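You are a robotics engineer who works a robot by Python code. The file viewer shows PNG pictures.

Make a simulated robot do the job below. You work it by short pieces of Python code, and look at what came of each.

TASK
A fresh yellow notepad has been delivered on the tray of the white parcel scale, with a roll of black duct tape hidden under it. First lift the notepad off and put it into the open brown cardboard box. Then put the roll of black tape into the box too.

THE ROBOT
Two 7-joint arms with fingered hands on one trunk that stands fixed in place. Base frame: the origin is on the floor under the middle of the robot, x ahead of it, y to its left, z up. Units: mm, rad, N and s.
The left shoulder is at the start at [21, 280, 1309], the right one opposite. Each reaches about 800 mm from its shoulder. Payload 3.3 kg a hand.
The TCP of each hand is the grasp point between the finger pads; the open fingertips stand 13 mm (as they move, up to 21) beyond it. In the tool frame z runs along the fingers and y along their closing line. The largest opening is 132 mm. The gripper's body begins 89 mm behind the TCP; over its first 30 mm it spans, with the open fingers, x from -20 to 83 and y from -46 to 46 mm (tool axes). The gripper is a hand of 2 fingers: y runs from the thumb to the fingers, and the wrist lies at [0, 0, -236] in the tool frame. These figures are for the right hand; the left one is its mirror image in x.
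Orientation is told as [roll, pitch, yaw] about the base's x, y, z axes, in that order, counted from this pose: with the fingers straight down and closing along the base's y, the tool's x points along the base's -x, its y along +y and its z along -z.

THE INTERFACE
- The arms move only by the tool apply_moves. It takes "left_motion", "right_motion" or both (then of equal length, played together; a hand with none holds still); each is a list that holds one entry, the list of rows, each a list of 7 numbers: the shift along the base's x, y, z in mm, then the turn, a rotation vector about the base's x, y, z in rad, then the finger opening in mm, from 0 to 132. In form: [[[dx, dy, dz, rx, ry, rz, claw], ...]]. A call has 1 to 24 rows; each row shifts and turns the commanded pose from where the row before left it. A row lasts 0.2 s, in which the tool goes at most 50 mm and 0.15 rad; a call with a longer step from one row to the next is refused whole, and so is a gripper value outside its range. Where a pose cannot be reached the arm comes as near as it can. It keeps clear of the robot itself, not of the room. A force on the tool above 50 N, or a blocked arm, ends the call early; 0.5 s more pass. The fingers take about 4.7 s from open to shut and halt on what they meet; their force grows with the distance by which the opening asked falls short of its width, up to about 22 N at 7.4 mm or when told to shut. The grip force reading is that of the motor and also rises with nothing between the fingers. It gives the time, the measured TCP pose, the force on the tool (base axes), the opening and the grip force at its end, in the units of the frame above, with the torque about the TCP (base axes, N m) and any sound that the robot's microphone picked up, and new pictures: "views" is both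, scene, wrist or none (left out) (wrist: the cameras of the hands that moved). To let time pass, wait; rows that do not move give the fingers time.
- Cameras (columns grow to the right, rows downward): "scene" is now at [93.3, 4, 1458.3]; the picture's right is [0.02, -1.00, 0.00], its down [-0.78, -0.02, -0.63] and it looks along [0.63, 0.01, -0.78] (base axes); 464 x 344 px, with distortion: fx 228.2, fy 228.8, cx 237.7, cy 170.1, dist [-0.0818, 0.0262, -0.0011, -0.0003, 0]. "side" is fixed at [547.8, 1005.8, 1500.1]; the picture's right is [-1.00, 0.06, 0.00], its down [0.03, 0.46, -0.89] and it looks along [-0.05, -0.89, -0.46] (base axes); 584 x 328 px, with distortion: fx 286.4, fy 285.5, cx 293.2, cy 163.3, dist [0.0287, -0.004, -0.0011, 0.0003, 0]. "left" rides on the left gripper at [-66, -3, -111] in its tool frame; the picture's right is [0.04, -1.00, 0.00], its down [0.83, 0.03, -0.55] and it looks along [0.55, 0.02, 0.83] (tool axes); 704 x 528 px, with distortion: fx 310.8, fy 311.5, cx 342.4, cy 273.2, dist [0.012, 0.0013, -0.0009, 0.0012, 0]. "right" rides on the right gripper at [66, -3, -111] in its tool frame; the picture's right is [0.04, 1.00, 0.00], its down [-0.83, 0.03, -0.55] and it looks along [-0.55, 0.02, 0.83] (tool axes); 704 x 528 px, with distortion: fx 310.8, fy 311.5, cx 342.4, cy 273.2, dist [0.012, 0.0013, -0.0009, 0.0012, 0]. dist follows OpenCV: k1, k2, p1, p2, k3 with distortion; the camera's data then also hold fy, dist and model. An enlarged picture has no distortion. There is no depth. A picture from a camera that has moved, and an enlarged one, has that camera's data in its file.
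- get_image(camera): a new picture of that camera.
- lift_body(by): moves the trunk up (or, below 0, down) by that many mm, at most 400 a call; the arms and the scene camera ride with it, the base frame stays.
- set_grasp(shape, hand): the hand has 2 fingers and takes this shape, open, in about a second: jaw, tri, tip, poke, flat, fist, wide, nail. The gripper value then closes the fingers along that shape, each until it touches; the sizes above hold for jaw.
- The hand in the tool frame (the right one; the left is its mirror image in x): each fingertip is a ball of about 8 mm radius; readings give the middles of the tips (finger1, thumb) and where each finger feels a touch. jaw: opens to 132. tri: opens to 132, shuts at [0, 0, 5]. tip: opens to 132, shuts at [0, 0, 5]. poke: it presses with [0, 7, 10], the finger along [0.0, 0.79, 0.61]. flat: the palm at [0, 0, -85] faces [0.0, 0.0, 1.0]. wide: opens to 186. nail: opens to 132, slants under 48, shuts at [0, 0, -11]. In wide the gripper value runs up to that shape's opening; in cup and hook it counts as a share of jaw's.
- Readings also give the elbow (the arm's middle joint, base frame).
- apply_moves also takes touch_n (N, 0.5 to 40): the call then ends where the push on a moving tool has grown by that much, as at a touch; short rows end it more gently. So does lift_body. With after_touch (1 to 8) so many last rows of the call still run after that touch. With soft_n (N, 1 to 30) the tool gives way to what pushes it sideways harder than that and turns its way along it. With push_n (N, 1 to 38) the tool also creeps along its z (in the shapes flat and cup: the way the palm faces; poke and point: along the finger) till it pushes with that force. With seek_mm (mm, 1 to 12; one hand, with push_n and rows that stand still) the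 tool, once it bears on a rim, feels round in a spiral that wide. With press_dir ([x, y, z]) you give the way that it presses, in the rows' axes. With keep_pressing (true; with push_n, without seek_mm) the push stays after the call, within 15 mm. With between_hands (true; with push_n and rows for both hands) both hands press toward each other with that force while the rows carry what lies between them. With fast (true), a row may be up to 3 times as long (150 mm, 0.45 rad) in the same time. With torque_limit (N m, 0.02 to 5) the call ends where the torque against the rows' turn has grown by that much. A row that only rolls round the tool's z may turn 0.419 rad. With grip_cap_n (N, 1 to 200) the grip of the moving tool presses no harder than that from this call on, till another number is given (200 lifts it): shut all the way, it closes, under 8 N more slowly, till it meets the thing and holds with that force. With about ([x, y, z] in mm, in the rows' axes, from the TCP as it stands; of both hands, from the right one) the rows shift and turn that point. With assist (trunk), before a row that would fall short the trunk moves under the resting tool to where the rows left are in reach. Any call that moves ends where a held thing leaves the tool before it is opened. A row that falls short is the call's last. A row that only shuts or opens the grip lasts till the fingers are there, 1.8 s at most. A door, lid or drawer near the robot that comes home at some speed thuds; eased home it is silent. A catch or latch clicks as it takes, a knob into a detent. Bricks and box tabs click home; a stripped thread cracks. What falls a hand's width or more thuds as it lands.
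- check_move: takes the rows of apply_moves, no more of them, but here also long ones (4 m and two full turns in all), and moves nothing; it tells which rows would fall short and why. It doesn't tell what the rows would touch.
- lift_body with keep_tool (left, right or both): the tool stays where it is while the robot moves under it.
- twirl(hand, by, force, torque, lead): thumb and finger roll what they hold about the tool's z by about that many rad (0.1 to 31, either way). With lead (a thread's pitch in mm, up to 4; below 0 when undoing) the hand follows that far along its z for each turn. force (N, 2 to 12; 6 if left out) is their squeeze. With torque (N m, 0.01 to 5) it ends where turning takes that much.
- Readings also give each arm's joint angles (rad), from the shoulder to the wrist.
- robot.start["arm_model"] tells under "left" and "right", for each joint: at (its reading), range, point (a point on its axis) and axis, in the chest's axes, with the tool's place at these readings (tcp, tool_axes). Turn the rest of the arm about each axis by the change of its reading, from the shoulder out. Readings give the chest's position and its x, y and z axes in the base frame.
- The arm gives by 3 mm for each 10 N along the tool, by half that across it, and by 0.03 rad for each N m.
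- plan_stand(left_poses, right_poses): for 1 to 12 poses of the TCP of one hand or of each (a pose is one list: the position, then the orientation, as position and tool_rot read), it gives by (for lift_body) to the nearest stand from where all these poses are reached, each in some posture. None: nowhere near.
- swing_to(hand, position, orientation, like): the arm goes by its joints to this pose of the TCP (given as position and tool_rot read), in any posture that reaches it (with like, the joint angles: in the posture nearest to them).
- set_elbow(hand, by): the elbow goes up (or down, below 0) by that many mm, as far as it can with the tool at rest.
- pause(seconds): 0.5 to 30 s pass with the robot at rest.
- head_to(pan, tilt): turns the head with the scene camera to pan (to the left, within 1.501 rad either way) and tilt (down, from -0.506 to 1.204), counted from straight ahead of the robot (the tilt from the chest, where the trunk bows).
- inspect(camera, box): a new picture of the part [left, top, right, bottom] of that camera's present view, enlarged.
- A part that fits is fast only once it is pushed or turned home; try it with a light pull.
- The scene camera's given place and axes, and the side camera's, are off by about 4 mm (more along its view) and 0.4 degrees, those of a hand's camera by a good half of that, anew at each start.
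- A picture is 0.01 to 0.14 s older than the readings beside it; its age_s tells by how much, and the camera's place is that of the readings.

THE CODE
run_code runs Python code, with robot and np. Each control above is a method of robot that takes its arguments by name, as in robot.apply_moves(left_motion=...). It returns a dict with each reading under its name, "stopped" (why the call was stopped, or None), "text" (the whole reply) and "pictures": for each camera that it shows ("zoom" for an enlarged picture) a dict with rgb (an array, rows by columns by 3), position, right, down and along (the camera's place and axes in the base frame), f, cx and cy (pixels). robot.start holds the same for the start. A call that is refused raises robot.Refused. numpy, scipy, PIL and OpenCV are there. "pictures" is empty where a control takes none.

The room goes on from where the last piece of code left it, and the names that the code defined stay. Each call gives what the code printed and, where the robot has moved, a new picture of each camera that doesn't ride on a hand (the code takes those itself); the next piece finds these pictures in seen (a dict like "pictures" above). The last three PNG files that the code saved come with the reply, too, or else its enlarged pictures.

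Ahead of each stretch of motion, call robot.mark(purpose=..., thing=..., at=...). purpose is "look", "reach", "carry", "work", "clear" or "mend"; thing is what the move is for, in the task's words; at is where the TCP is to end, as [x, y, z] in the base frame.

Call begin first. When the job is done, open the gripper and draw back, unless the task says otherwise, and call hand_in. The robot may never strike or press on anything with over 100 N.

Request:
begin()

```text
The code runs in /workdir/runs/start0.
time_s: 0.0
left_position: [351.4, 436.0, 1309.5]
left_tool_rot: [-0.001, 0.002, 0.0]
left_contact_force: [-0.5, -0.6, -1.2]
left_torque: [0.03, 0.03, -0.03]
left_width: 131.8
left_gripper_force: 0.1
left_shape: jaw
left_fingertips: [[-0.3, 74.1, 5.1], [0.3, -75.3, 4.7]]
left_joint angles: [2.653, -0.005, 2.11, 1.353, 1.464, 1.145, -1.089]
left_elbow: [172.0, 303.4, 1561.9]
right_position: [282.6, 29.3, 1359.4]
right_tool_rot: [-0.001, 0.002, 0.001]
right_contact_force: [-0.5, -0.1, -0.2]
right_torque: [0.0, -0.02, 0.03]
right_width: 131.8
right_gripper_force: 0.1
right_shape: jaw
right_fingertips: [[-0.4, 73.6, 4.7], [-0.7, -73.8, 5.3]]
right_joint angles: [2.639, -0.29, -2.318, 0.934, 1.15, 1.778, -2.724]
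right_elbow: [170.2, -175.3, 1540.7]
trunk travel left (down, up): [-590.0, 171.0]
chest position: [5.0, 2.1, 1308.3]
chest axes: [[1.0, 0.0, -0.0088], [0.0, 1.0, -0.0017], [0.0088, 0.0017, 1.0]]
head pan, tilt: [0.021, 0.887]
at 0 s; pictures: scene, side
```

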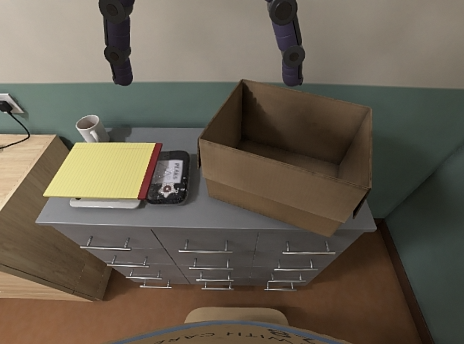

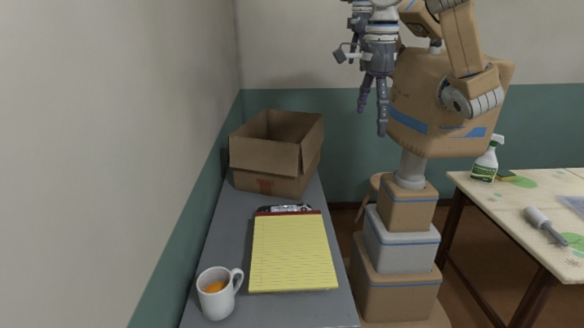

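```python
from PIL import Image
import cv2
print(robot.start.keys())
print(robot.start['arm_model'])
def save(p,name):
    Image.fromarray(p['rgb']).save(name)
def meta(p):
    return {k:v for k,v in p.items() if k!='rgb'}
P0=robot.start['pictures']
for k in P0: print(k,meta(P0[k]))
z1=robot.inspect(camera='scene',box=[30,105,210,240])['pictures']['zoom'];save(z1,'z1.png');print(meta(z1),z1['rgb'].shape)
z2=robot.inspect(camera='side',box=[185,185,375,328])['pictures']['zoom'];save(z2,'z2.png');print(meta(z2),z2['rgb'].shape)
z3=robot.inspect(camera='scene',box=[180,65,400,250])['pictures']['zoom'];save(z3,'z3.png');print(meta(z3),z3['rgb'].shape)
```

```text
dict_keys(['stopped', 'text', 'time_s', 'left_position', 'left_tool_rot', 'left_contact_force', 'left_torque', 'left_width', 'left_gripper_force', 'left_shape', 'left_fingertips', 'left_joint angles', 'left_elbow', 'right_position', 'right_tool_rot', 'right_contact_force', 'right_torque', 'right_width', 'right_gripper_force', 'right_shape', 'right_fingertips', 'right_joint angles', 'right_elbow', 'trunk travel left (down, up)', 'chest position', 'chest axes', 'head pan, tilt', 'pictures', 'arm_model'])
{'left': {'at': [2.65307, -0.00593, 2.11063, 1.35211, 1.46346, 1.14494, -1.08926], 'range': [[-1.15192, 2.96706], [-0.40143, 2.56563], [-2.56563, 2.56563], [0.03491, 2.51327], [-1.46608, 1.46608], [-2.00713, 2.00713], [-3.00197, 3.00197]], 'point': [[16.0, 212.0, 1.3], [16.0, 278.0, 1.4], [56.8, 277.4, 78.7], [164.8, 300.2, 252.3], [283.3, 460.3, 271.0], [340.7, 430.5, 242.3], [341.3, 430.6, 187.3]], 'axis': [[0.0, -1.0, -0.0017], [-0.8845, -0.0008, 0.4666], [-0.4666, 0.0075, -0.8844], [-0.7573, 0.5132, 0.4038], [-0.3563, 0.1935, -0.9141], [0.463, 0.8863, 0.0071], [-0.0108, -0.0024, 0.9999]], 'slides': [False, False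, False, False, False, False, False], 'tcp': [343.3, 431.0, 6.0], 'tool_axes': [[-0.9999, -0.0001, -0.0108], [-0.0001, 1.0, 0.0024], [0.0108, 0.0024, -0.9999]]}, 'right': {'at': [2.63929, -0.28955, -2.31762, 0.93305, 1.15052, 1.77901, -2.72428], 'range': [[-1.15192, 2.96706], [-0.40143, 2.56563], [-2.56563, 2.56563], [0.03491, 2.51327], [-1.46608, 1.46608], [-2.00713, 2.00713], [-3.00197, 3.00197]], 'point': [[16.0, -216.3, 0.6], [16.0, -282.4, 0.5], [56.1, -257.6, 74.0], [163.7, -179.8, 231.2], [298.8, -39.6, 277.4], [270.6, 23.6, 291.9], [271.2, 23.7, 236.9]], 'axis': [[0.0, -1.0, -0.0017], [0.8779, 0.0008, -0.4788], [0.4589, 0.284, 0.8419], [-0.7371, 0.6507, 0.1822], [0.0733, -0.1911, 0.9788], [-0.9141, -0.4054, -0.0107], [0.0108, 0.0021, -0.9999]], 'slides': [False, False, False, False, False, False, False], 'tcp': [273.1, 24.1, 55.5], 'tool_axes': [[-0.9999, -0.0001, -0.0108], [-0.0001, 1.0, 0.0021], [0.0108, 0.0021, -0.9999]]}}
scene {'position': array([  93.3,    4. , 1458.3]), 'right': array([ 0.0208, -0.9998,  0.0016]), 'down': array([-0.7769, -0.0172, -0.6294]), 'along': array([ 0.6293,  0.0119, -0.7771]), 'f': 228.2, 'cx': 237.7, 'cy': 170.1, 'fy': 228.8, 'dist': array([-0.0818,  0.0262, -0.0011, -0.0003,  0.    ]), 'model': 'radial', 'age_s': 0.018}
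right {'position': array([ 216.5,   25.2, 1471.5]), 'right': array([-0.041 ,  0.9992, -0.0013]), 'down': array([0.8339, 0.0349, 0.5508]), 'along': array([ 0.5503,  0.0215, -0.8347]), 'f': 310.8, 'cx': 342.4, 'cy': 273.2, 'fy': 311.5, 'dist': array([ 0.012 ,  0.0013, -0.0009,  0.0012,  0.    ]), 'model': 'radial', 'age_s': 0.041}
left {'position': array([ 418.6,  433.1, 1420.8]), 'right': array([-4.050e-02, -9.992e-01,  3.000e-04]), 'down': array([-0.8322,  0.0338,  0.5535]), 'along': array([-0.553 ,  0.0222, -0.8329]), 'f': 310.8, 'cx': 342.4, 'cy': 273.2, 'fy': 311.5, 'dist': array([ 0.012 ,  0.0013, -0.0009,  0.0012,  0.    ]), 'model': 'radial', 'age_s': 0.028}
side {'position': array([ 547.8, 1005.8, 1500.1]), 'right': array([-0.9984,  0.0565,  0.    ]), 'down': array([ 0.0261,  0.4606, -0.8872]), 'along': array([-0.0501, -0.8858, -0.4614]), 'f': 286.4, 'cx': 293.2, 'cy': 163.3, 'fy': 285.5, 'dist': array([ 0.0287, -0.004 , -0.0011,  0.0003,  0.    ]), 'model': 'radial', 'age_s': 0.045}
{'position': array([  93.3,    4. , 1458.3]), 'right': array([ 0.0208, -0.9998,  0.0016]), 'down': array([-0.7769, -0.0172, -0.6294]), 'along': array([ 0.6293,  0.0119, -0.7771]), 'f': 550.4, 'cx': 530.8, 'cy': 166.9, 'age_s': 0.018} (348, 464, 3)
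{'position': array([ 547.8, 1005.8, 1500.1]), 'right': array([-0.9984,  0.0565,  0.    ]), 'down': array([ 0.0261,  0.4606, -0.8872]), 'along': array([-0.0501, -0.8858, -0.4614]), 'f': 659.0, 'cx': 322.1, 'cy': -50.2, 'age_s': 0.045} (327, 584, 3)
{'position': array([  93.3,    4. , 1458.3]), 'right': array([ 0.0208, -0.9998,  0.0016]), 'down': array([-0.7769, -0.0172, -0.6294]), 'along': array([ 0.6293,  0.0119, -0.7771]), 'f': 410.3, 'cx': 131.5, 'cy': 197.5, 'age_s': 0.018} (348, 464, 3)
at 0 s; pictures: z1.png, z2.png, z3.png
```

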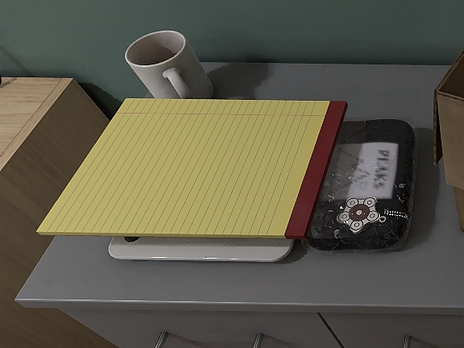

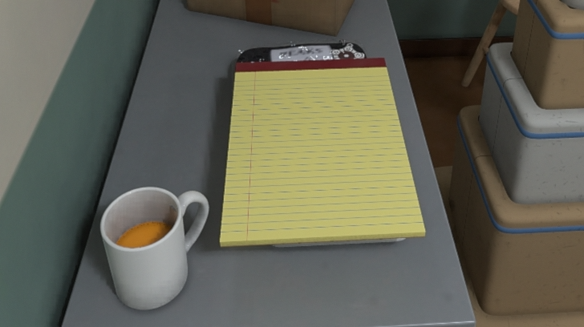

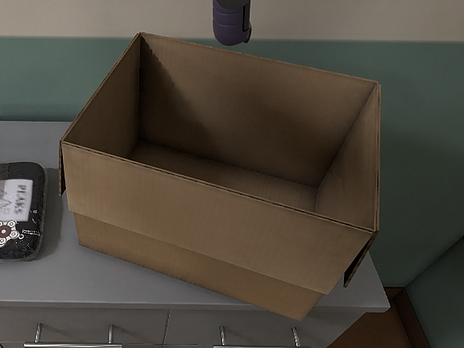

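```python
save(P0['left'],'l.png');save(P0['right'],'r.png')
z4=robot.inspect(camera='side',box=[205,100,355,215])['pictures']['zoom'];save(z4,'z4.png');print(meta(z4),z4['rgb'].shape)
```

```text
{'position': array([ 547.8, 1005.8, 1500.1]), 'right': array([-0.9984,  0.0565,  0.    ]), 'down': array([ 0.0261,  0.4606, -0.8872]), 'along': array([-0.0501, -0.8858, -0.4614]), 'f': 813.5, 'cx': 329.2, 'cy': 179.9, 'age_s': 0.045} (327, 584, 3)
at 0 s; pictures: l.png, r.png, z4.png
```

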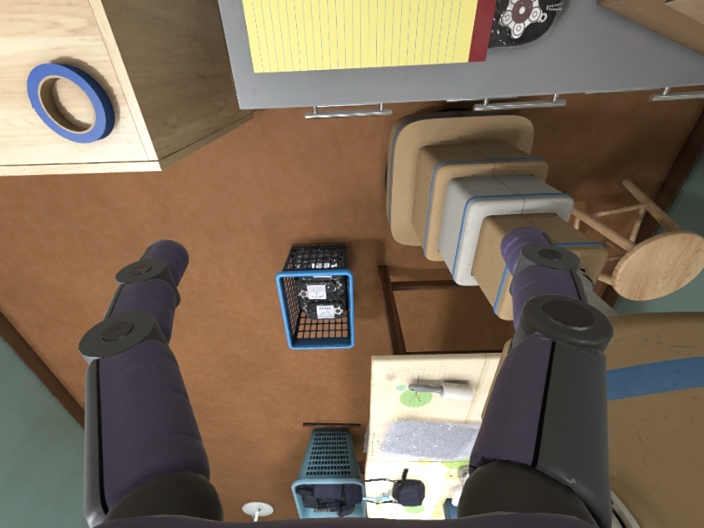

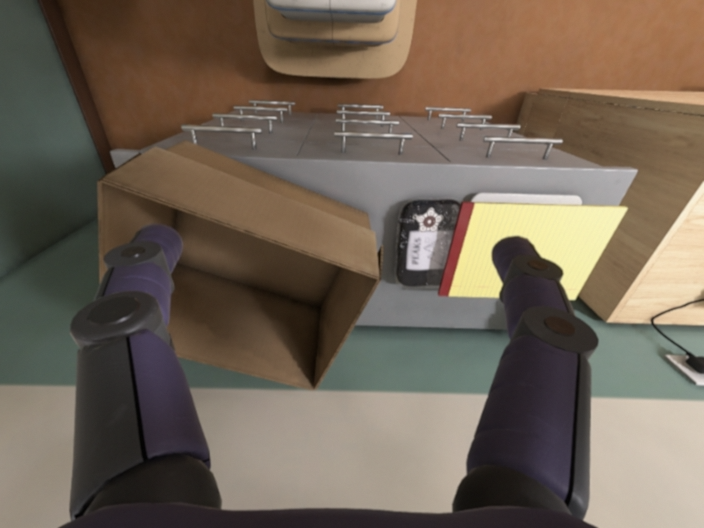

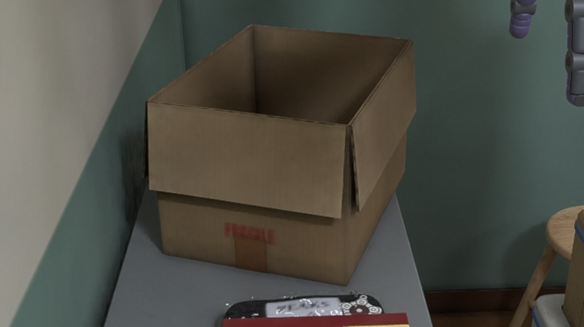

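```python
def ray(p,u,v):
    fx=p['f'];fy=p.get('fy',fx)
    if 'dist' in p:
        K=np.array([[fx,0,p['cx']],[0,fy,p['cy']],[0,0,1]])
        x,y=cv2.undistortPoints(np.array([[[u,v]]],float),K,np.array(p['dist'],float))[0,0]
    else:
        x=(u-p['cx'])/fx;y=(v-p['cy'])/fy
    d=np.array(p['along'])+x*np.array(p['right'])+y*np.array(p['down'])
    return np.array(p['position'],float),d/np.linalg.norm(d)
def tri(*obs):
    A=np.zeros((3,3));b=np.zeros(3);rs=[]
    for p,u,v in obs:
        o,d=ray(p,u,v);M=np.eye(3)-np.outer(d,d);A+=M;b+=M@o;rs.append((o,M))
    X=np.linalg.solve(A,b)
    return X.round(1),[round(float(np.linalg.norm(M@(X-o))),1) for o,M in rs]
def onz(p,u,v,z):
    o,d=ray(p,u,v);return (o+d*(z-o[2])/d[2]).round(1)
def proj(p,X):
    d=np.array(X,float)-p['position'];c=np.array([d@p['right'],d@p['down'],d@p['along']])
    fx=p['f'];fy=p.get('fy',fx)
    K=np.array([[fx,0,p['cx']],[0,fy,p['cy']],[0,0,1]])
    return cv2.projectPoints(c[None],np.zeros(3),np.zeros(3),K,np.array(p.get('dist',np.zeros(5)),float))[0][0,0]
L0,R0,S0,D0=P0['left'],P0['right'],P0['scene'],P0['side']
print('pad FL',tri((z1,124,98),(z2,220,241)))
print('pad FR',tri((z1,347,101),(z2,236,63),(R0,439,295)))
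print('pad NR',tri((z1,304,236),(z2,385,58),(R0,463,203),(L0,486,60)))
print('pad NL',tri((z1,37,231),(z2,425,232),(R0,627,207),(L0,253,72)))
print('box FL',tri((z3,139,33),(z4,147,101),(R0,315,388)))
print('box FR',tri((z3,380,82),(z4,252,25)))
print('box NR',tri((z3,377,232),(z4,412,40),(R0,100,182)))
print('box NL',tri((z3,61,141),(z4,349,125),(R0,378,278)))
print('box bottom NL',tri((z3,80,245),(z4,346,286)))
print('table NL',tri((z1,15,299),(R0,637,169),(L0,239,108)))
print('mug', tri((z1,155,48),(z2,141,217)))
```

```text
pad FL (array([620.5, 557.9, 943.9]), [3.4, 3.4])
pad FR (array([623.8, 256.8, 934.2]), [6.1, 2.3, 6.7])
pad NR (array([413.7, 253.7, 934.7]), [7.6, 2.8, 4.8, 4.4])
pad NL (array([413.1, 550.9, 934.5]), [8.0, 4.2, 7.1, 2.3])
box FL (array([ 729.6,   -1.1, 1099.7]), [6.4, 0.8, 6.7])
box FR (array([ 603.9, -345.5, 1099.3]), [3.1, 3.1])
box NR (array([ 344.1, -256.6, 1096.1]), [3.7, 2.9, 5.1])
box NL (array([ 470.7,   93.4, 1099.9]), [6.9, 1.2, 7.0])
box bottom NL (array([471.7,  98.1, 863.1]), [2.4, 2.4])
table NL (array([364.5, 602.4, 858. ]), [8.2, 7.5, 3.9])
mug (array([698.8, 541.6, 964.4]), [2.4, 2.4])
at 0 s; pictures: none, as the robot has not moved
```

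```python
def zoom(cam,box,name=None,up=1):
    z=robot.inspect(camera=cam,box=box)['pictures']['zoom']
    if name:
        im=Image.fromarray(z['rgb'])
        if up!=1: im=im.resize((im.width*up,im.height*up),Image.LANCZOS)
        im.save(name)
    return z
z5=zoom('side',[300,0,480,150],'z5.png',2)
z6=zoom('scene',[38,165,118,225],'z6.png',2)
z7=zoom('side',[240,265,350,310],'z7.png',2)
```

```text
at 0 s; pictures: z5.png, z6.png, z7.png
```

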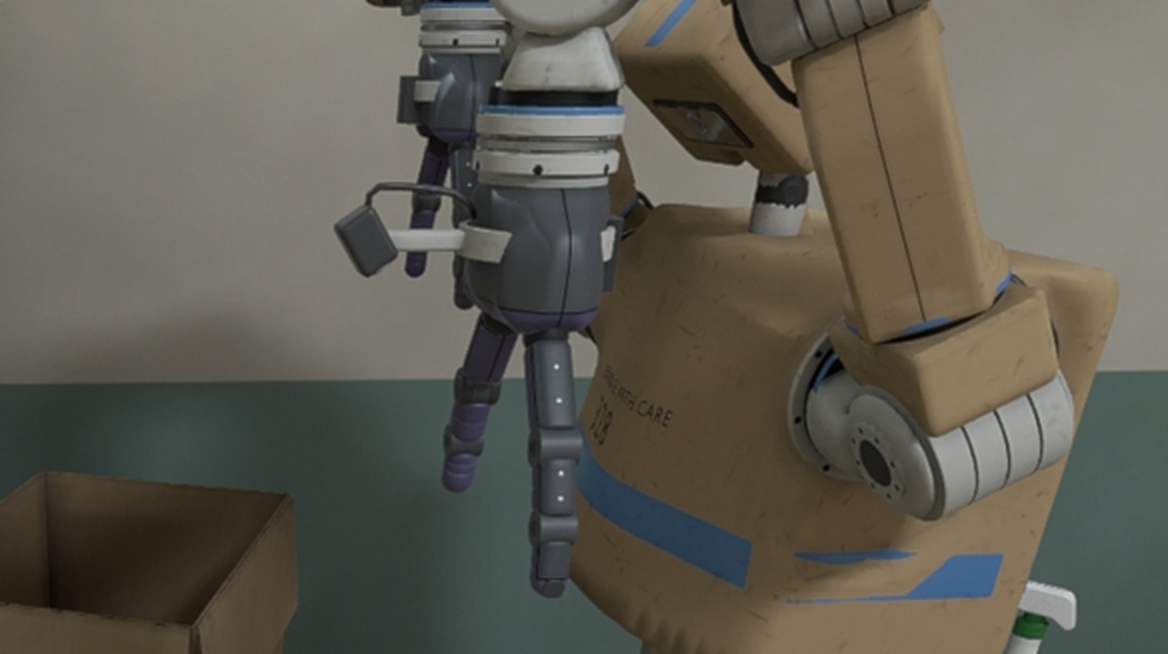

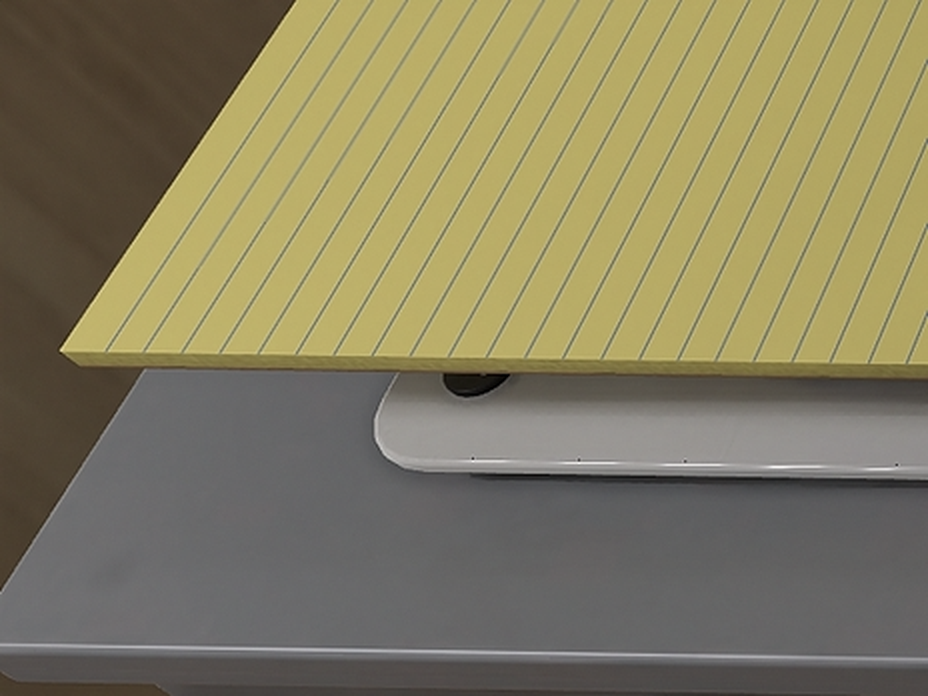

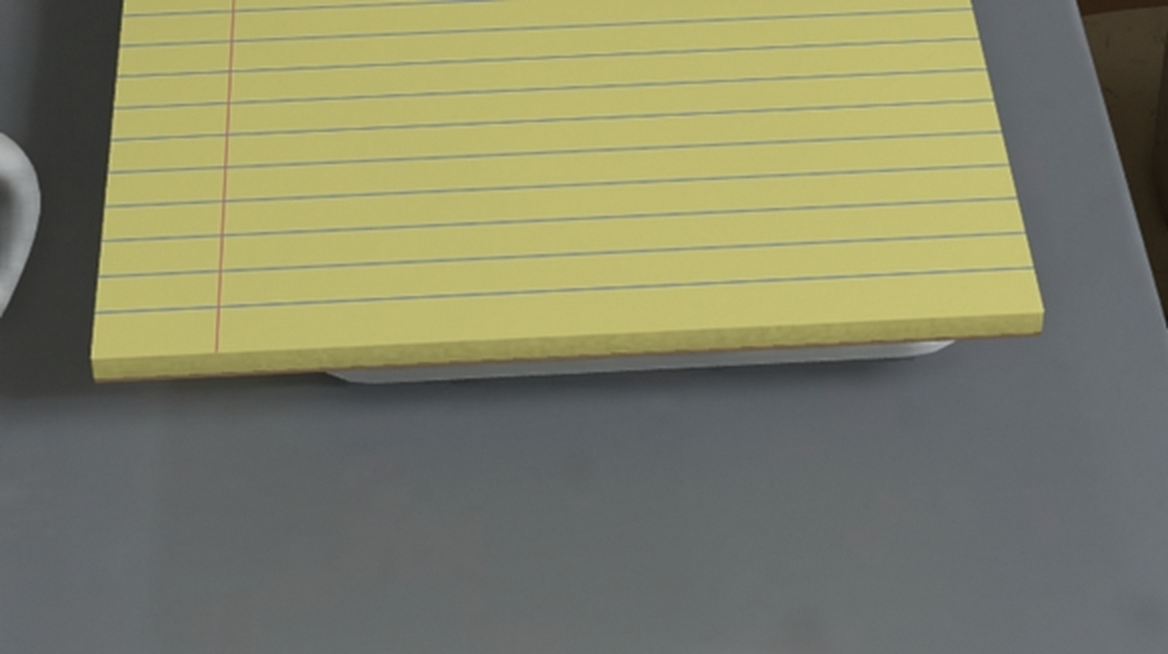

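```python
from scipy.spatial.transform import Rotation as Rot, Slerp
from scipy.optimize import least_squares
AM=robot.start['arm_model']
RB=np.diag([-1.,1,-1])
def rpy2R(r): return Rot.from_euler('xyz',r).as_matrix()@RB
def R2rpy(R): return Rot.from_matrix(R@RB.T).as_euler('xyz')
def Rzy(z,y):
    z=np.array(z,float);z/=np.linalg.norm(z);y=np.array(y,float);y=y-z*(y@z);y/=np.linalg.norm(y)
    return np.column_stack([np.cross(y,z),y,z])
def fk(hand,q,cp,cR):
    m=AM[hand];R=np.eye(3);t=np.zeros(3);pts=[]
    for i in range(7):
        a=np.array(m['axis'][i]);p=np.array(m['point'][i])
        pts.append(R@p+t)
        Ri=Rot.from_rotvec(a/np.linalg.norm(a)*(q[i]-m['at'][i])).as_matrix()
        t=R@(p-Ri@p)+t;R=R@Ri
    tcp=R@np.array(m['tcp'])+t;Rt=R@np.array(m['tool_axes']).T
    return cp+cR@tcp,cR@Rt,np.array([cp+cR@p for p in pts])
cp0=np.array(robot.start['chest position']);cR0=np.array(robot.start['chest axes']).T
q0=np.array(robot.start['left_joint angles'])
print(fk('left',q0,cp0,cR0))
def pose(p,R): return [float(v) for v in list(p)+list(R2rpy(R))]
for p in [(537,-127,900),(500,-50,900),(520,0,900),(510,400,910)]:
    for h in ['left','right']:
        r=robot.plan_stand(**{h+'_poses':[pose(p,RB)]});print(p,h,r['text'])
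for y in [(0,0,1),(0,0,-1)]:
    r=robot.plan_stand(left_poses=[pose((440,402,931),Rzy((1,0,0),y))]);print(y,r['text'])
```

```text
(array([ 347.98483643,  433.26021553, 1310.27684973]), array([[-9.99995415e-01, -1.20705588e-03,  1.32078176e-03],
       [-1.24871495e-03,  1.00000337e+00, -6.58388007e-04],
       [-1.31972675e-03, -6.59214991e-04, -1.00000028e+00]]), array([[  21.01144   ,  214.10221   , 1309.0988    ],
       [  21.01231915,  280.10238   , 1309.08660001],
       [  62.49813452,  279.71507928, 1386.02602682],
       [ 172.01420002,  303.00896947, 1558.61752532],
       [ 290.46985789,  463.32256698, 1575.74966138],
       [ 347.62493247,  433.48293296, 1546.60079448],
       [ 347.70355113,  433.41471   , 1491.59532028]]))
(537, -127, 900) left by: None
(537, -127, 900) right by: -200.0
(500, -50, 900) left by: None
(500, -50, 900) right by: None
(520, 0, 900) left by: None
(520, 0, 900) right by: None
(510, 400, 910) left by: -200.0
(510, 400, 910) right by: None
(0, 0, 1) by: 0.0
(0, 0, -1) by: 0.0
at 0 s; pictures: scene, side
```

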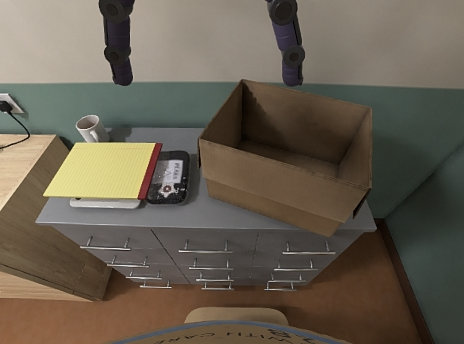

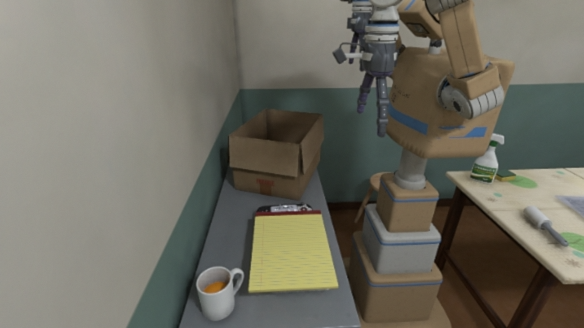

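```python
from scipy.optimize import minimize
rng=np.random.default_rng(0)
LIM={h:np.array(AM[h]['range']) for h in AM}
def maxx(hand,y,dz):
    best=None
    for k in range(6):
        q=rng.uniform(LIM[hand][:,0],LIM[hand][:,1])
        f=lambda q:fk(hand,q,cp0,cR0)[2][5]
        r=minimize(lambda q:-f(q)[0]/100,q,bounds=LIM[hand]+[0.03,-0.03],constraints=[{'type':'eq','fun':lambda q:(f(q)[1:]-[y,1309+dz])/100}],method='SLSQP')
        if r.success and (best is None or r.fun<best.fun): best=r
    return None if best is None else (round(-best.fun*100),best.x.round(2)[:5],fk(hand,best.x,cp0,cR0)[2][3].round())
for y in [280,150,100,50,0,-50,-100]:
    for dz in [0,-150]:
        print(y,dz,maxx('left',y,dz))
```

```text
280 0 (584, array([ 1.66, -0.06,  2.54,  0.2 , -0.  ]), array([ 314.,  280., 1309.]))
280 -150 (563, array([ 1.23, -0.06,  0.61,  0.2 , -0.  ]), array([ 303.,  280., 1231.]))
150 0 (569, array([ 1.48, -0.25,  0.11,  0.2 , -0.  ]), array([ 306.,  212., 1309.]))
150 -150 (548, array([ 1.2 , -0.25,  0.2 ,  0.2 , -0.  ]), array([ 295.,  212., 1231.]))
100 0 (554, array([ 1.48, -0.35,  0.19,  0.2 , -0.  ]), array([ 298.,  186., 1309.]))
100 -150 (533, array([ 1.38, -0.27, -2.54,  0.2 , -0.  ]), array([ 287.,  187., 1231.]))
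50 0 (535, array([ 1.49, -0.37, -0.56,  0.2 , -0.  ]), array([ 288.,  161., 1309.]))
50 -150 (512, array([ 1.37, -0.37, -2.54,  0.2 , -0.  ]), array([ 276.,  161., 1231.]))
0 0 (508, array([ 1.58, -0.37, -1.57,  0.31, -0.  ]), array([ 282.,  148., 1309.]))
0 -150 (484, array([ 1.26, -0.37, -1.57,  0.31, -0.  ]), array([ 269.,  148., 1229.]))
-50 0 (466, array([ 1.58, -0.37, -1.57,  0.56, -0.  ]), array([ 282.,  148., 1309.]))
-50 -150 (440, array([ 1.23, -0.37, -1.57,  0.56, -0.  ]), array([ 267.,  148., 1221.]))
-100 0 (389, array([ 1.58, -0.37, -1.57,  0.9 , -0.  ]), array([ 282.,  148., 1309.]))
-100 -150 (357, array([ 1.16, -0.37, -1.57,  0.9 , -0.  ]), array([ 259.,  148., 1203.]))
at 0 s; pictures: none, as the robot has not moved
```

```python
from PIL import ImageDraw
SIZE={'scene':(464,344),'side':(584,328),'left':(704,528),'right':(704,528)}
def patch(cam,p,X,mag=6,half=100):
    u,v=proj(p,X);W,H=SIZE[cam];w,h=W/mag,H/mag
    l=min(max(u-w/2,0),W-w);t=min(max(v-h/2,0),H-h)
    z=robot.inspect(camera=cam,box=[int(l),int(t),int(l+w),int(t+h)])['pictures']['zoom']
    uu,vv=proj(z,X);x0,y0=int(uu-half),int(vv-half)
    im=Image.fromarray(z['rgb']).crop((x0,y0,x0+2*half,y0+2*half))
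    m=meta(z);m['cx']-=x0;m['cy']-=y0
    return im,m
def montage(rows,name,half=100,gain=1.0):
    M=Image.new('RGB',(2*half*max(len(r) for r in rows),2*half*len(rows)));ms={}
    for i,r in enumerate(rows):
        for j,a in enumerate(r):
            if a is None: continue
            im,m=patch(*a,half=half);M.paste(im,(2*half*j,2*half*i));m['cx']+=2*half*j;m['cy']+=2*half*i;ms[i,j]=m
    Image.fromarray(np.clip(np.array(M)*gain,0,255).astype('uint8')).save(name);return ms
BX=[(729.6,-1.1,1099.7),(603.9,-345.5,1099.3),(344.1,-256.6,1096.1),(470.7,93.4,1099.9),(471.7,98.1,863.1)]
PD=[(620.5,555,936),(623.8,256.8,934.2),(413.7,253.7,934.7),(413.1,550.9,934.5),(364.5,602.4,858)]
mB=montage([[(c,P0[c],X) for X in BX] for c in ['scene','side','right']],'mB.png',gain=1.6)
mP=montage([[(c,P0[c],X) for X in PD[:5 if c!='side' else 4]] for c in ['scene','side','right']]+[[None,None]+[('left',L0,X) for X in PD[2:]]],'mP.png')
```

```text
at 0 s; pictures: mB.png, mP.png
```

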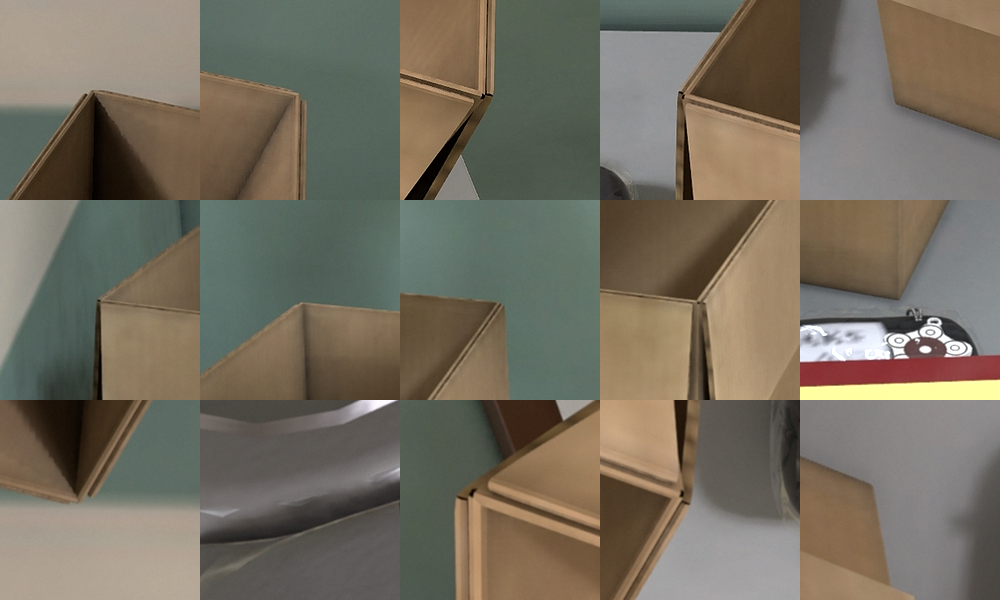

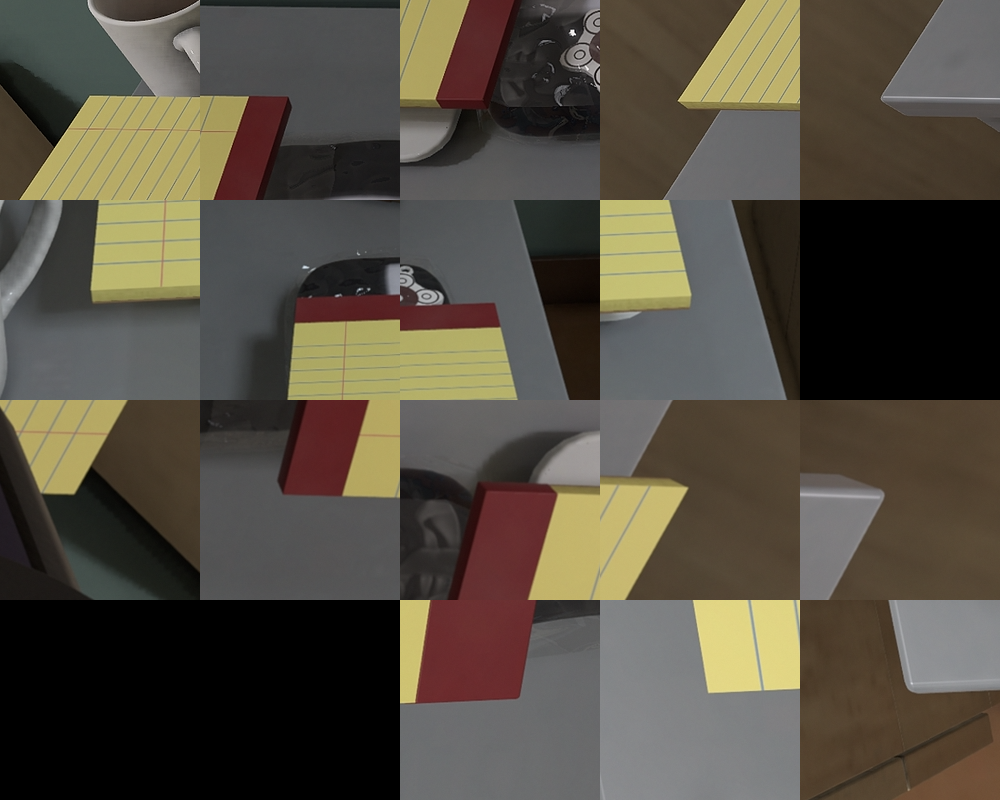

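```python
cams=['scene','side','right','left']
OBS=[]
def add(name,ms,j,pix):
    for i,uv in enumerate(pix):
        if uv: OBS.append((name,cams[i],ms[i,j],uv))
add('bFL',mB,0,[(92,91),(101,301),(78,903-400)])
add('bFR',mB,1,[(300,94),(302,303),None])
add('bNR',mB,2,[(484,96),(500,303),(472,895-400)])
add('bNL',mB,3,[(684,96),(699,303),(682,896-400)])
add('bbNL',mB,4,[(896,104),(899,299),(873,884-400)])
add('pFL',mP,0,[(89,96),(91,290),(75,494)])
add('pFR',mP,1,[(290,97),(297,297),(283,494)])
add('pNR',mP,2,[(489,100),(496,303),(477,491),(519,698)])
add('pNL',mP,3,[(678,101),(691,294),(688,488),(708,693)])
add('tNL',mP,4,[(881,99),None,(884,495),(907,690)])
def ba(OBS):
    names=sorted(set(o[0] for o in OBS));cs=sorted(set(o[1] for o in OBS))
    X0=np.array([tri(*[(o[2],*o[3]) for o in OBS if o[0]==n])[0] for n in names])
    def res(x):
        X=x[:3*len(names)].reshape(-1,3);C=x[3*len(names):].reshape(-1,6);r=[]
        for n,c,m,uv in OBS:
            d=C[cs.index(c)];Rm=Rot.from_rotvec(d[3:]).as_matrix()
            mm=dict(m);mm['position']=m['position']+d[:3]
            for k in['right','down','along']:mm[k]=Rm@m[k]
            r+=list((proj(mm,X[names.index(n)])-uv)/1.5)
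        for c,d in zip(cs,C):
            s=1 if c in('scene','side') else .6
            r+=list(d[:3]/(4*s))+list(d[3:]/(.007*s))
        g=lambda n:X[names.index(n)]
        for grp in (['bFL','bFR','bNR','bNL'],['pFL','pNL'],['pFR','pNR'],['tNL','bbNL']):
            if all(n in names for n in grp):
                z=np.array([g(n)[2] for n in grp]);r+=list((z-z.mean())/.7)
        return np.array(r)
    s=least_squares(res,np.r_[X0.ravel(),np.zeros(6*len(cs))],x_scale='jac')
    X=s.x[:3*len(names)].reshape(-1,3);C=s.x[3*len(names):].reshape(-1,6)
    print('rms',np.sqrt(np.mean(s.fun[:2*len(OBS)]**2)))
    return dict(zip(names,X.round(1))),dict(zip(cs,C))
PT,CC=ba(OBS)
np.set_printoptions(suppress=True,precision=4)
for k in PT:print(k,PT[k])
print(CC)
for a,b in [('bFL','bFR'),('bNL','bNR'),('bNL','bFL'),('bNR','bFR'),('pFL','pFR'),('pNL','pNR'),('pNL','pFL'),('pNR','pFR')]:print(a,b,np.linalg.norm(PT[a]-PT[b]))
def fix(m,c):
    d=CC[c];Rm=Rot.from_rotvec(d[3:]).as_matrix();mm=dict(m);mm['position']=m['position']+d[:3]
    for k in['right','down','along']:mm[k]=Rm@m[k]
    return mm
zs=zoom('right',[440,170,620,305],'zs.png')
```

```text
rms 0.3789401518514385
bFL [ 727.8   -6.8 1102.5]
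bFR [ 600.  -350.7 1102.5]
bNL [ 468.9   90.4 1102.7]
bNR [ 340.8 -253.8 1102.3]
bbNL [467.5  90.8 863.9]
pFL [621.6 547.6 937. ]
pFR [622.1 251.  936.5]
pNL [412.3 546.6 937.4]
pNR [412.7 248.7 936.1]
tNL [365.3 596.2 863.5]
{'left': array([-1.4098, -0.4322, -0.3344, -0.0025,  0.0008,  0.002 ]), 'right': array([ 0.6367,  1.5179, -0.4272,  0.0037, -0.001 , -0.0035]), 'scene': array([ 3.1336, -4.7393, -0.6347, -0.003 ,  0.0051, -0.0062]), 'side': array([-0.9859,  1.7236,  2.75  , -0.0031,  0.0038, -0.0006])}
bFL bFR 366.8787946992848
bNL bNR 367.2647682530956
bNL bFL 276.5449149776578
bNR bFR 276.7205991609587
pFL pFR 296.60084288484416
pNL pNR 297.9031050526329
pNL pFL 209.30277112355682
pNR pFR 209.41301296719843
at 0 s; pictures: zs.png
```

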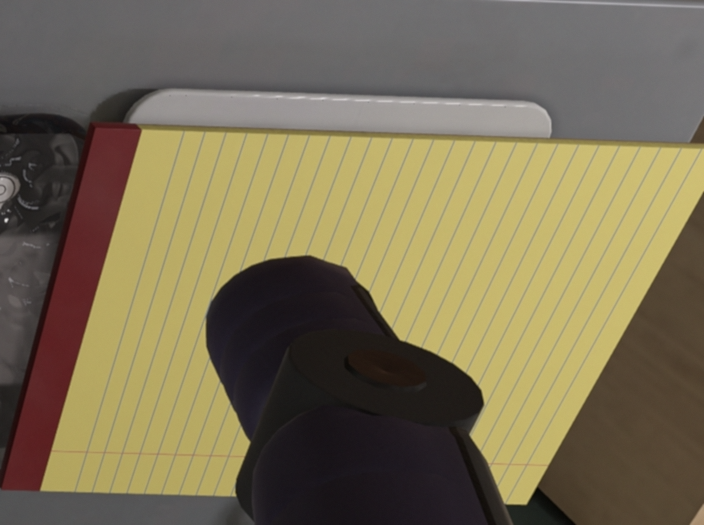

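```python
Lf,Rf,Sf,Df=fix(L0,'left'),fix(R0,'right'),fix(S0,'scene'),fix(D0,'side')
print('wood bottom',tri((Lf,253,113),(Sf,104,300),(Rf,527,92)))
for z in (700,800,850,900):print(onz(Lf,160,168,z),onz(Sf,58,135,z))
for z in (875,882,890):print('scale',onz(fix(zs,'right'),160,92,z),onz(fix(zs,'right'),550,120,z),onz(fix(z6,'scene'),236,190,z),onz(fix(z6,'scene'),190,212,z),onz(fix(z6,'scene'),300,231,z))
U=np.array([-0.3492,-0.937,0]);U/=np.linalg.norm(U);V=np.array([-U[1],U[0],0]);Z=np.array([0,0,1.]);O=np.array([468.9,90.4,0])
print(U,V)
def B(u,v,z): return O+u*U+v*V+z*Z
def toB(p): d=np.array(p)-O;return np.array([d@U,d@V,d[2]]).round(1)
d2r=np.pi/180
psi=20*d2r
Rg=Rzy((np.cos(psi),-np.sin(psi),0),(0,0,1))
yawB=np.arctan2(V[1],V[0])
def Rpad(theta,yaw=yawB): return Rot.from_euler('ZY',[yaw,theta*d2r]).as_matrix()@Rg
def ik(hand,p,R,qi,dz=0):
    cp=cp0+[0,0,dz]
    def res(q):
        t,Rt,_=fk(hand,q,cp,cR0)
        return np.r_[t-p,200*Rot.from_matrix(Rt@R.T).as_rotvec(),0.5*(q-qi)]
    s=least_squares(res,np.clip(qi,LIM[hand][:,0]+.04,LIM[hand][:,1]-.04),bounds=(LIM[hand][:,0]+.03,LIM[hand][:,1]-.03))
    return s.x,np.linalg.norm(s.fun[:6]),fk(hand,s.x,cp,cR0)[2]
G=np.array([442,399,933.])
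keys=[(np.array(robot.start['left_position']),RB),(G-80*Rg[:,2],Rg),(G,Rg),(G+[-10,0,100],Rg),(np.array([450,300,1220]),Rpad(20,-.1)),(B(165,70,1240),Rpad(35)),(B(168,120,1130),Rpad(50)),(B(170,155,1014),Rpad(53)),(B(165,125,950),Rpad(72))]
for dz in (-90,):
    q=q0.copy()
    for (p0,Ra),(p1,Rb) in zip(keys[:-1],keys[1:]):
        sl=Slerp([0,1],Rot.from_matrix([Ra,Rb]));em=0
        for t in np.linspace(0,1,9)[1:]:
            q,e,pts=ik('left',p0+(p1-p0)*t,sl(t).as_matrix(),q,dz);em=max(e,em)
        print(dz,p1.round(),round(em,1),q.round(2),'elbow',pts[3].round(),'wrist',pts[5].round(),toB(pts[5]))
print(robot.plan_stand(left_poses=[pose(p,R) for p,R in keys[1:]])['text'])
```

```text
wood bottom (array([279.6, 792.9, -18.3]), [16.9, 15.3, 2.6])
[239.2 850.7 700. ] [913.6 919.7 700. ]
[263.9 792.6 800. ] [805.7 798.2 800. ]
[276.3 763.6 850. ] [751.8 737.4 850. ]
[288.6 734.6 900. ] [697.9 676.7 900. ]
scale [414.9 304.7 875. ] [422.2 508.3 875. ] [442.7 491.3 875. ] [428.2 510.2 875. ] [417.3 444.  875. ]
scale [412.6 301.5 882. ] [419.7 502.6 882. ] [438.6 485.4 882. ] [424.2 504.  882. ] [413.5 438.6 882. ]
scale [410.  297.7 890. ] [417.  496.2 890. ] [433.8 478.6 890. ] [419.6 497.  890. ] [409.1 432.5 890. ]
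[-0.3492 -0.937   0.    ] [ 0.937  -0.3492  0.    ]
-90 [367. 426. 933.] 91.3 [ 1.37 -0.16  2.36  2.06 -0.   -1.98 -2.41] elbow [ 301.  255. 1139.] wrist [194. 445. 979.] [-236.4 -381.6  979.5]
-90 [442. 399. 933.] 85.5 [ 1.34 -0.13  2.36  1.82 -0.   -1.98 -2.41] elbow [ 300.  261. 1132.] wrist [243. 454. 952.] [-261.5 -338.9  951.8]
-90 [ 432.  399. 1033.] 60.0 [ 1.58 -0.35  2.21  2.22 -0.   -1.98 -2.21] elbow [ 303.  202. 1202.] wrist [ 235.  425. 1065.] [-231.8 -336.5 1064.8]
-90 [ 450  300 1220] 72.4 [ 2.23 -0.37  2.54  2.39 -1.37 -1.98 -1.06] elbow [ 255.  190. 1369.] wrist [ 258.  380. 1249.] [-197.4 -298.9 1248.6]
-90 [ 477.  -89. 1240.] 188.4 [ 1.77 -0.01 -0.92  1.48 -1.44 -0.5   2.38] elbow [ 303.  256. 1292.] wrist [ 335.   51. 1367.] [  84.1 -111.9 1367.4]
-90 [ 523. -109. 1130.] 0.0 [ 1.69 -0.15 -1.06  0.98 -1.28 -0.35  2.07] elbow [ 302.  213. 1265.] wrist [ 417.   17. 1300.] [  87.1  -22.7 1300.1]
-90 [ 555. -123. 1014.] 0.0 [ 1.52 -0.25 -1.22  0.67 -1.01 -0.26  1.81] elbow [ 297.  183. 1214.] wrist [ 458.   -1. 1191.] [  89.2   21.4 1191.4]
-90 [ 528. -108.  950.] 10.0 [ 1.75 -0.37 -2.37  0.67 -0.43  0.67  2.77] elbow [ 285.  156. 1245.] wrist [ 483.    3. 1158.] [  76.6   44.  1157.6]
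by: None
at 0 s; pictures: scene, side
```

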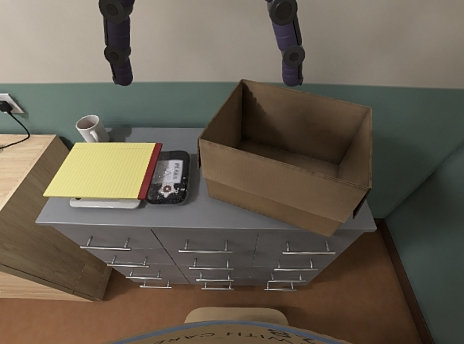

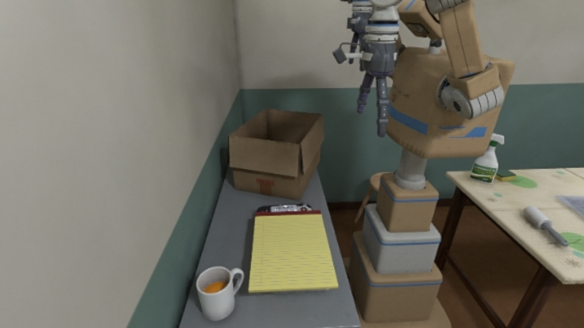

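```python
def sols(hand,p,R,dz,n=25):
    out=[]
    for k in range(n):
        q=rng.uniform(LIM[hand][:,0],LIM[hand][:,1])
        q,e,pts=ik(hand,p,R,q,dz)
        if e<1: out.append((q,pts))
    return sorted(out,key=lambda a:a[0][2])
FL=np.diag([-1.,-1,1])
for flip in (np.eye(3),FL):
    for i in (2,5,7):
        print('flip',flip[0,0],'key',i)
        for q,pts in sols('left',keys[i][0],keys[i][1]@flip,-90,14):
            print('  ',q.round(2),pts[3].round())
```

```text
flip 1.0 key 2
   [ 1.07  1.11 -2.53  1.58  1.44 -0.06  1.34] [ 135.  534. 1129.]
   [ 0.54  1.25 -1.72  1.66  1.09  0.13  1.21] [  78.  548. 1115.]
   [ 0.32  1.25 -1.41  1.68  0.99  0.18  1.17] [  62.  548. 1108.]
   [ 0.14  1.24 -1.16  1.69  0.89  0.21  1.13] [  48.  547. 1102.]
   [-0.39  0.94 -0.17  1.75  0.25  0.34  0.84] [ -22.  512. 1046.]
   [-0.41  0.76  0.08  1.76 -0.06  0.35  0.7 ] [ -37.  482. 1015.]
   [-0.39  0.67  0.19  1.75 -0.22  0.34  0.63] [ -40.  465. 1001.]
   [-0.01  0.14  0.93  1.62 -1.27  0.04  0.17] [ 35. 342. 934.]
flip 1.0 key 5
   [ 1.77 -0.01 -0.92  1.48 -1.44 -0.5   2.38] [ 303.  256. 1292.]
   [ 1.77 -0.01 -0.92  1.48 -1.44 -0.5   2.38] [ 303.  256. 1292.]
   [ 1.77 -0.01 -0.92  1.48 -1.44 -0.5   2.38] [ 303.  256. 1292.]
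flip 1.0 key 7
   [ 1.79 -0.23 -1.96  0.88 -0.64  0.19  2.45] [ 294.  187. 1266.]
   [ 1.66 -0.23 -1.63  0.78 -0.85  0.02  2.15] [ 298.  187. 1241.]
   [ 1.19 -0.37 -0.35  0.74 -0.92 -1.03  1.07] [ 279.  165. 1142.]
   [ 1.19 -0.37 -0.35  0.74 -0.92 -1.03  1.07] [ 279.  165. 1142.]
   [ 1.19 -0.37 -0.35  0.74 -0.92 -1.03  1.07] [ 279.  165. 1142.]
flip -1.0 key 2
   [ 0.64  1.24 -1.86  1.65  1.14  0.11 -1.91] [  86.  547. 1118.]
   [ 0.05  1.22 -1.03  1.7   0.84  0.23 -2.04] [  41.  546. 1098.]
   [-0.15  1.17 -0.73  1.72  0.7   0.27 -2.1 ] [  22.  541. 1086.]
   [-0.15  1.17 -0.73  1.72  0.7   0.27 -2.1 ] [  22.  541. 1086.]
   [-0.31  1.07 -0.41  1.74  0.48  0.31 -2.2 ] [  -2.  529. 1068.]
   [-0.35  0.55  0.32  1.74 -0.43  0.32 -2.61] [-38. 441. 982.]
   [-0.33  0.52  0.37  1.74 -0.49  0.31 -2.63] [-36. 433. 977.]
   [-0.32  0.49  0.39  1.73 -0.54  0.3  -2.65] [-35. 428. 973.]
   [ 2.94  2.    2.51  1.72  0.64  0.28 -2.13] [  15.  538. 1082.]
flip -1.0 key 5
   [ 2.78 -0.19 -2.51  1.68  0.07  0.06  0.11] [ 145.  210. 1475.]
   [ 2.39  0.1  -1.87  1.65 -0.64 -0.03 -0.3 ] [ 229.  281. 1425.]
   [ 2.14  0.12 -1.51  1.6  -0.97 -0.16 -0.5 ] [ 267.  288. 1377.]
   [ 1.92  0.08 -1.18  1.54 -1.24 -0.33 -0.65] [ 292.  276. 1328.]
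   [ 1.77 -0.01 -0.92  1.48 -1.44 -0.5  -0.76] [ 303.  256. 1292.]
   [ 1.77 -0.01 -0.92  1.48 -1.44 -0.5  -0.76] [ 303.  256. 1292.]
flip -1.0 key 7
   [ 1.98 -0.35 -2.54  0.99 -0.11  0.33 -0.13] [ 276.  164. 1304.]
   [ 1.99 -0.35 -2.54  0.99 -0.11  0.33 -0.13] [ 276.  164. 1304.]
   [ 1.96 -0.33 -2.46  0.98 -0.19  0.32 -0.21] [ 279.  169. 1301.]
   [ 1.69 -0.22 -1.7   0.8  -0.82  0.06 -0.93] [ 297.  188. 1246.]
   [ 1.43 -0.27 -0.92  0.64 -1.05 -0.5  -1.55] [ 295.  180. 1195.]
at 0 s; pictures: none, as the robot has not moved
```

```python
ST=dict(robot.start)
def cur(hand): return np.array(ST[hand+'_position'],float),rpy2R(ST[hand+'_tool_rot'])
def longrows(start,ks,w):
    p,R=start;rows=[]
    for p1,R1 in ks:
        rows.append([float(v) for v in list(np.array(p1)-p)+list(Rot.from_matrix(R1@R.T).as_rotvec())]+[w]);p,R=np.array(p1,float),R1
    return rows
for flip in (np.eye(3),FL):
    ks=[(p,R@flip) for p,R in keys[1:]]
    print(robot.check_move(left_motion=[longrows(cur('left'),ks[:2],40)])['text'])
    print(robot.check_move(left_motion=[longrows(cur('left'),ks,40)])['text'])
for p in ([300,-300,1330],[280,-250,1360],[280,-200,1360]):
    print(robot.check_move(right_motion=[longrows(cur('right'),[(p,RB)],132)])['text'])
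```

```text
left hand would fall short: row 1, 2 (row 1: joint 4 at its end (1 is at the shoulder); short by 236.0 mm and 1.431 rad; another posture of the arm reaches the last pose; with assist the robot looks for a place from which the rows are in reach)
left fingertips at the last pose, as now bent (base frame): [[446.0, 395.0, 1007.0], [446.0, 395.0, 858.0]]
left hand would fall short: row 1, 2, 3, 4, 5, 6, 7, 8 (row 1: joint 4 at its end (1 is at the shoulder); short by 236.0 mm and 1.431 rad; no clear posture reaches the last pose from here; it does with the tool turned by [-0.227, -0.436, 0.175] rad about the base axes; with assist the robot looks for a place from which the rows are in reach)
left fingertips at the last pose, as now bent (base frame): [[594.0, -137.0, 968.0], [462.0, -87.0, 922.0]]
left hand would fall short: row 2 (row 2: joint 1, 3 at its end (1 is at the shoulder); short by 12.0 mm and 0.0 rad; another posture of the arm reaches the last pose; with assist the robot looks for a place from which the rows are in reach)
left fingertips at the last pose, as now bent (base frame): [[446.0, 395.0, 859.0], [446.0, 395.0, 1008.0]]
left hand would fall short: row 2, 4, 5, 6, 7, 8 (row 2: joint 1, 3 at its end (1 is at the shoulder); short by 12.0 mm and 0.0 rad; no clear posture reaches the last pose from here; it does with the tool turned by [-0.227, -0.436, 0.175] rad about the base axes; with assist the robot looks for a place from which the rows are in reach)
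left fingertips at the last pose, as now bent (base frame): [[463.0, -87.0, 923.0], [595.0, -137.0, 969.0]]
right hand would fall short: row 1 (row 1: joint 3, 5 at its end (1 is at the shoulder); short by 268.0 mm and 0.0 rad; another posture of the arm reaches the last pose; with assist the robot looks for a place from which the rows are in reach)
right fingertips at the last pose, as now bent (base frame): [[299.0, -228.0, 1326.0], [299.0, -376.0, 1326.0]]
right hand would fall short: row 1 (row 1: joint 3, 5 at its end (1 is at the shoulder); short by 207.0 mm and 0.0 rad; the last pose is in reach with the trunk moved by 50.0 mm; with assist the robot looks for a place from which the rows are in reach)
right fingertips at the last pose, as now bent (base frame): [[279.0, -178.0, 1356.0], [279.0, -326.0, 1356.0]]
right hand would fall short: row 1 (row 1: joint 3, 5 at its end (1 is at the shoulder); short by 157.0 mm and 0.0 rad; the last pose is in reach with the trunk moved by -50.0 mm; with assist the robot looks for a place from which the rows are in reach)
right fingertips at the last pose, as now bent (base frame): [[279.0, -128.0, 1356.0], [279.0, -276.0, 1356.0]]
at 0 s; pictures: scene, side
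```

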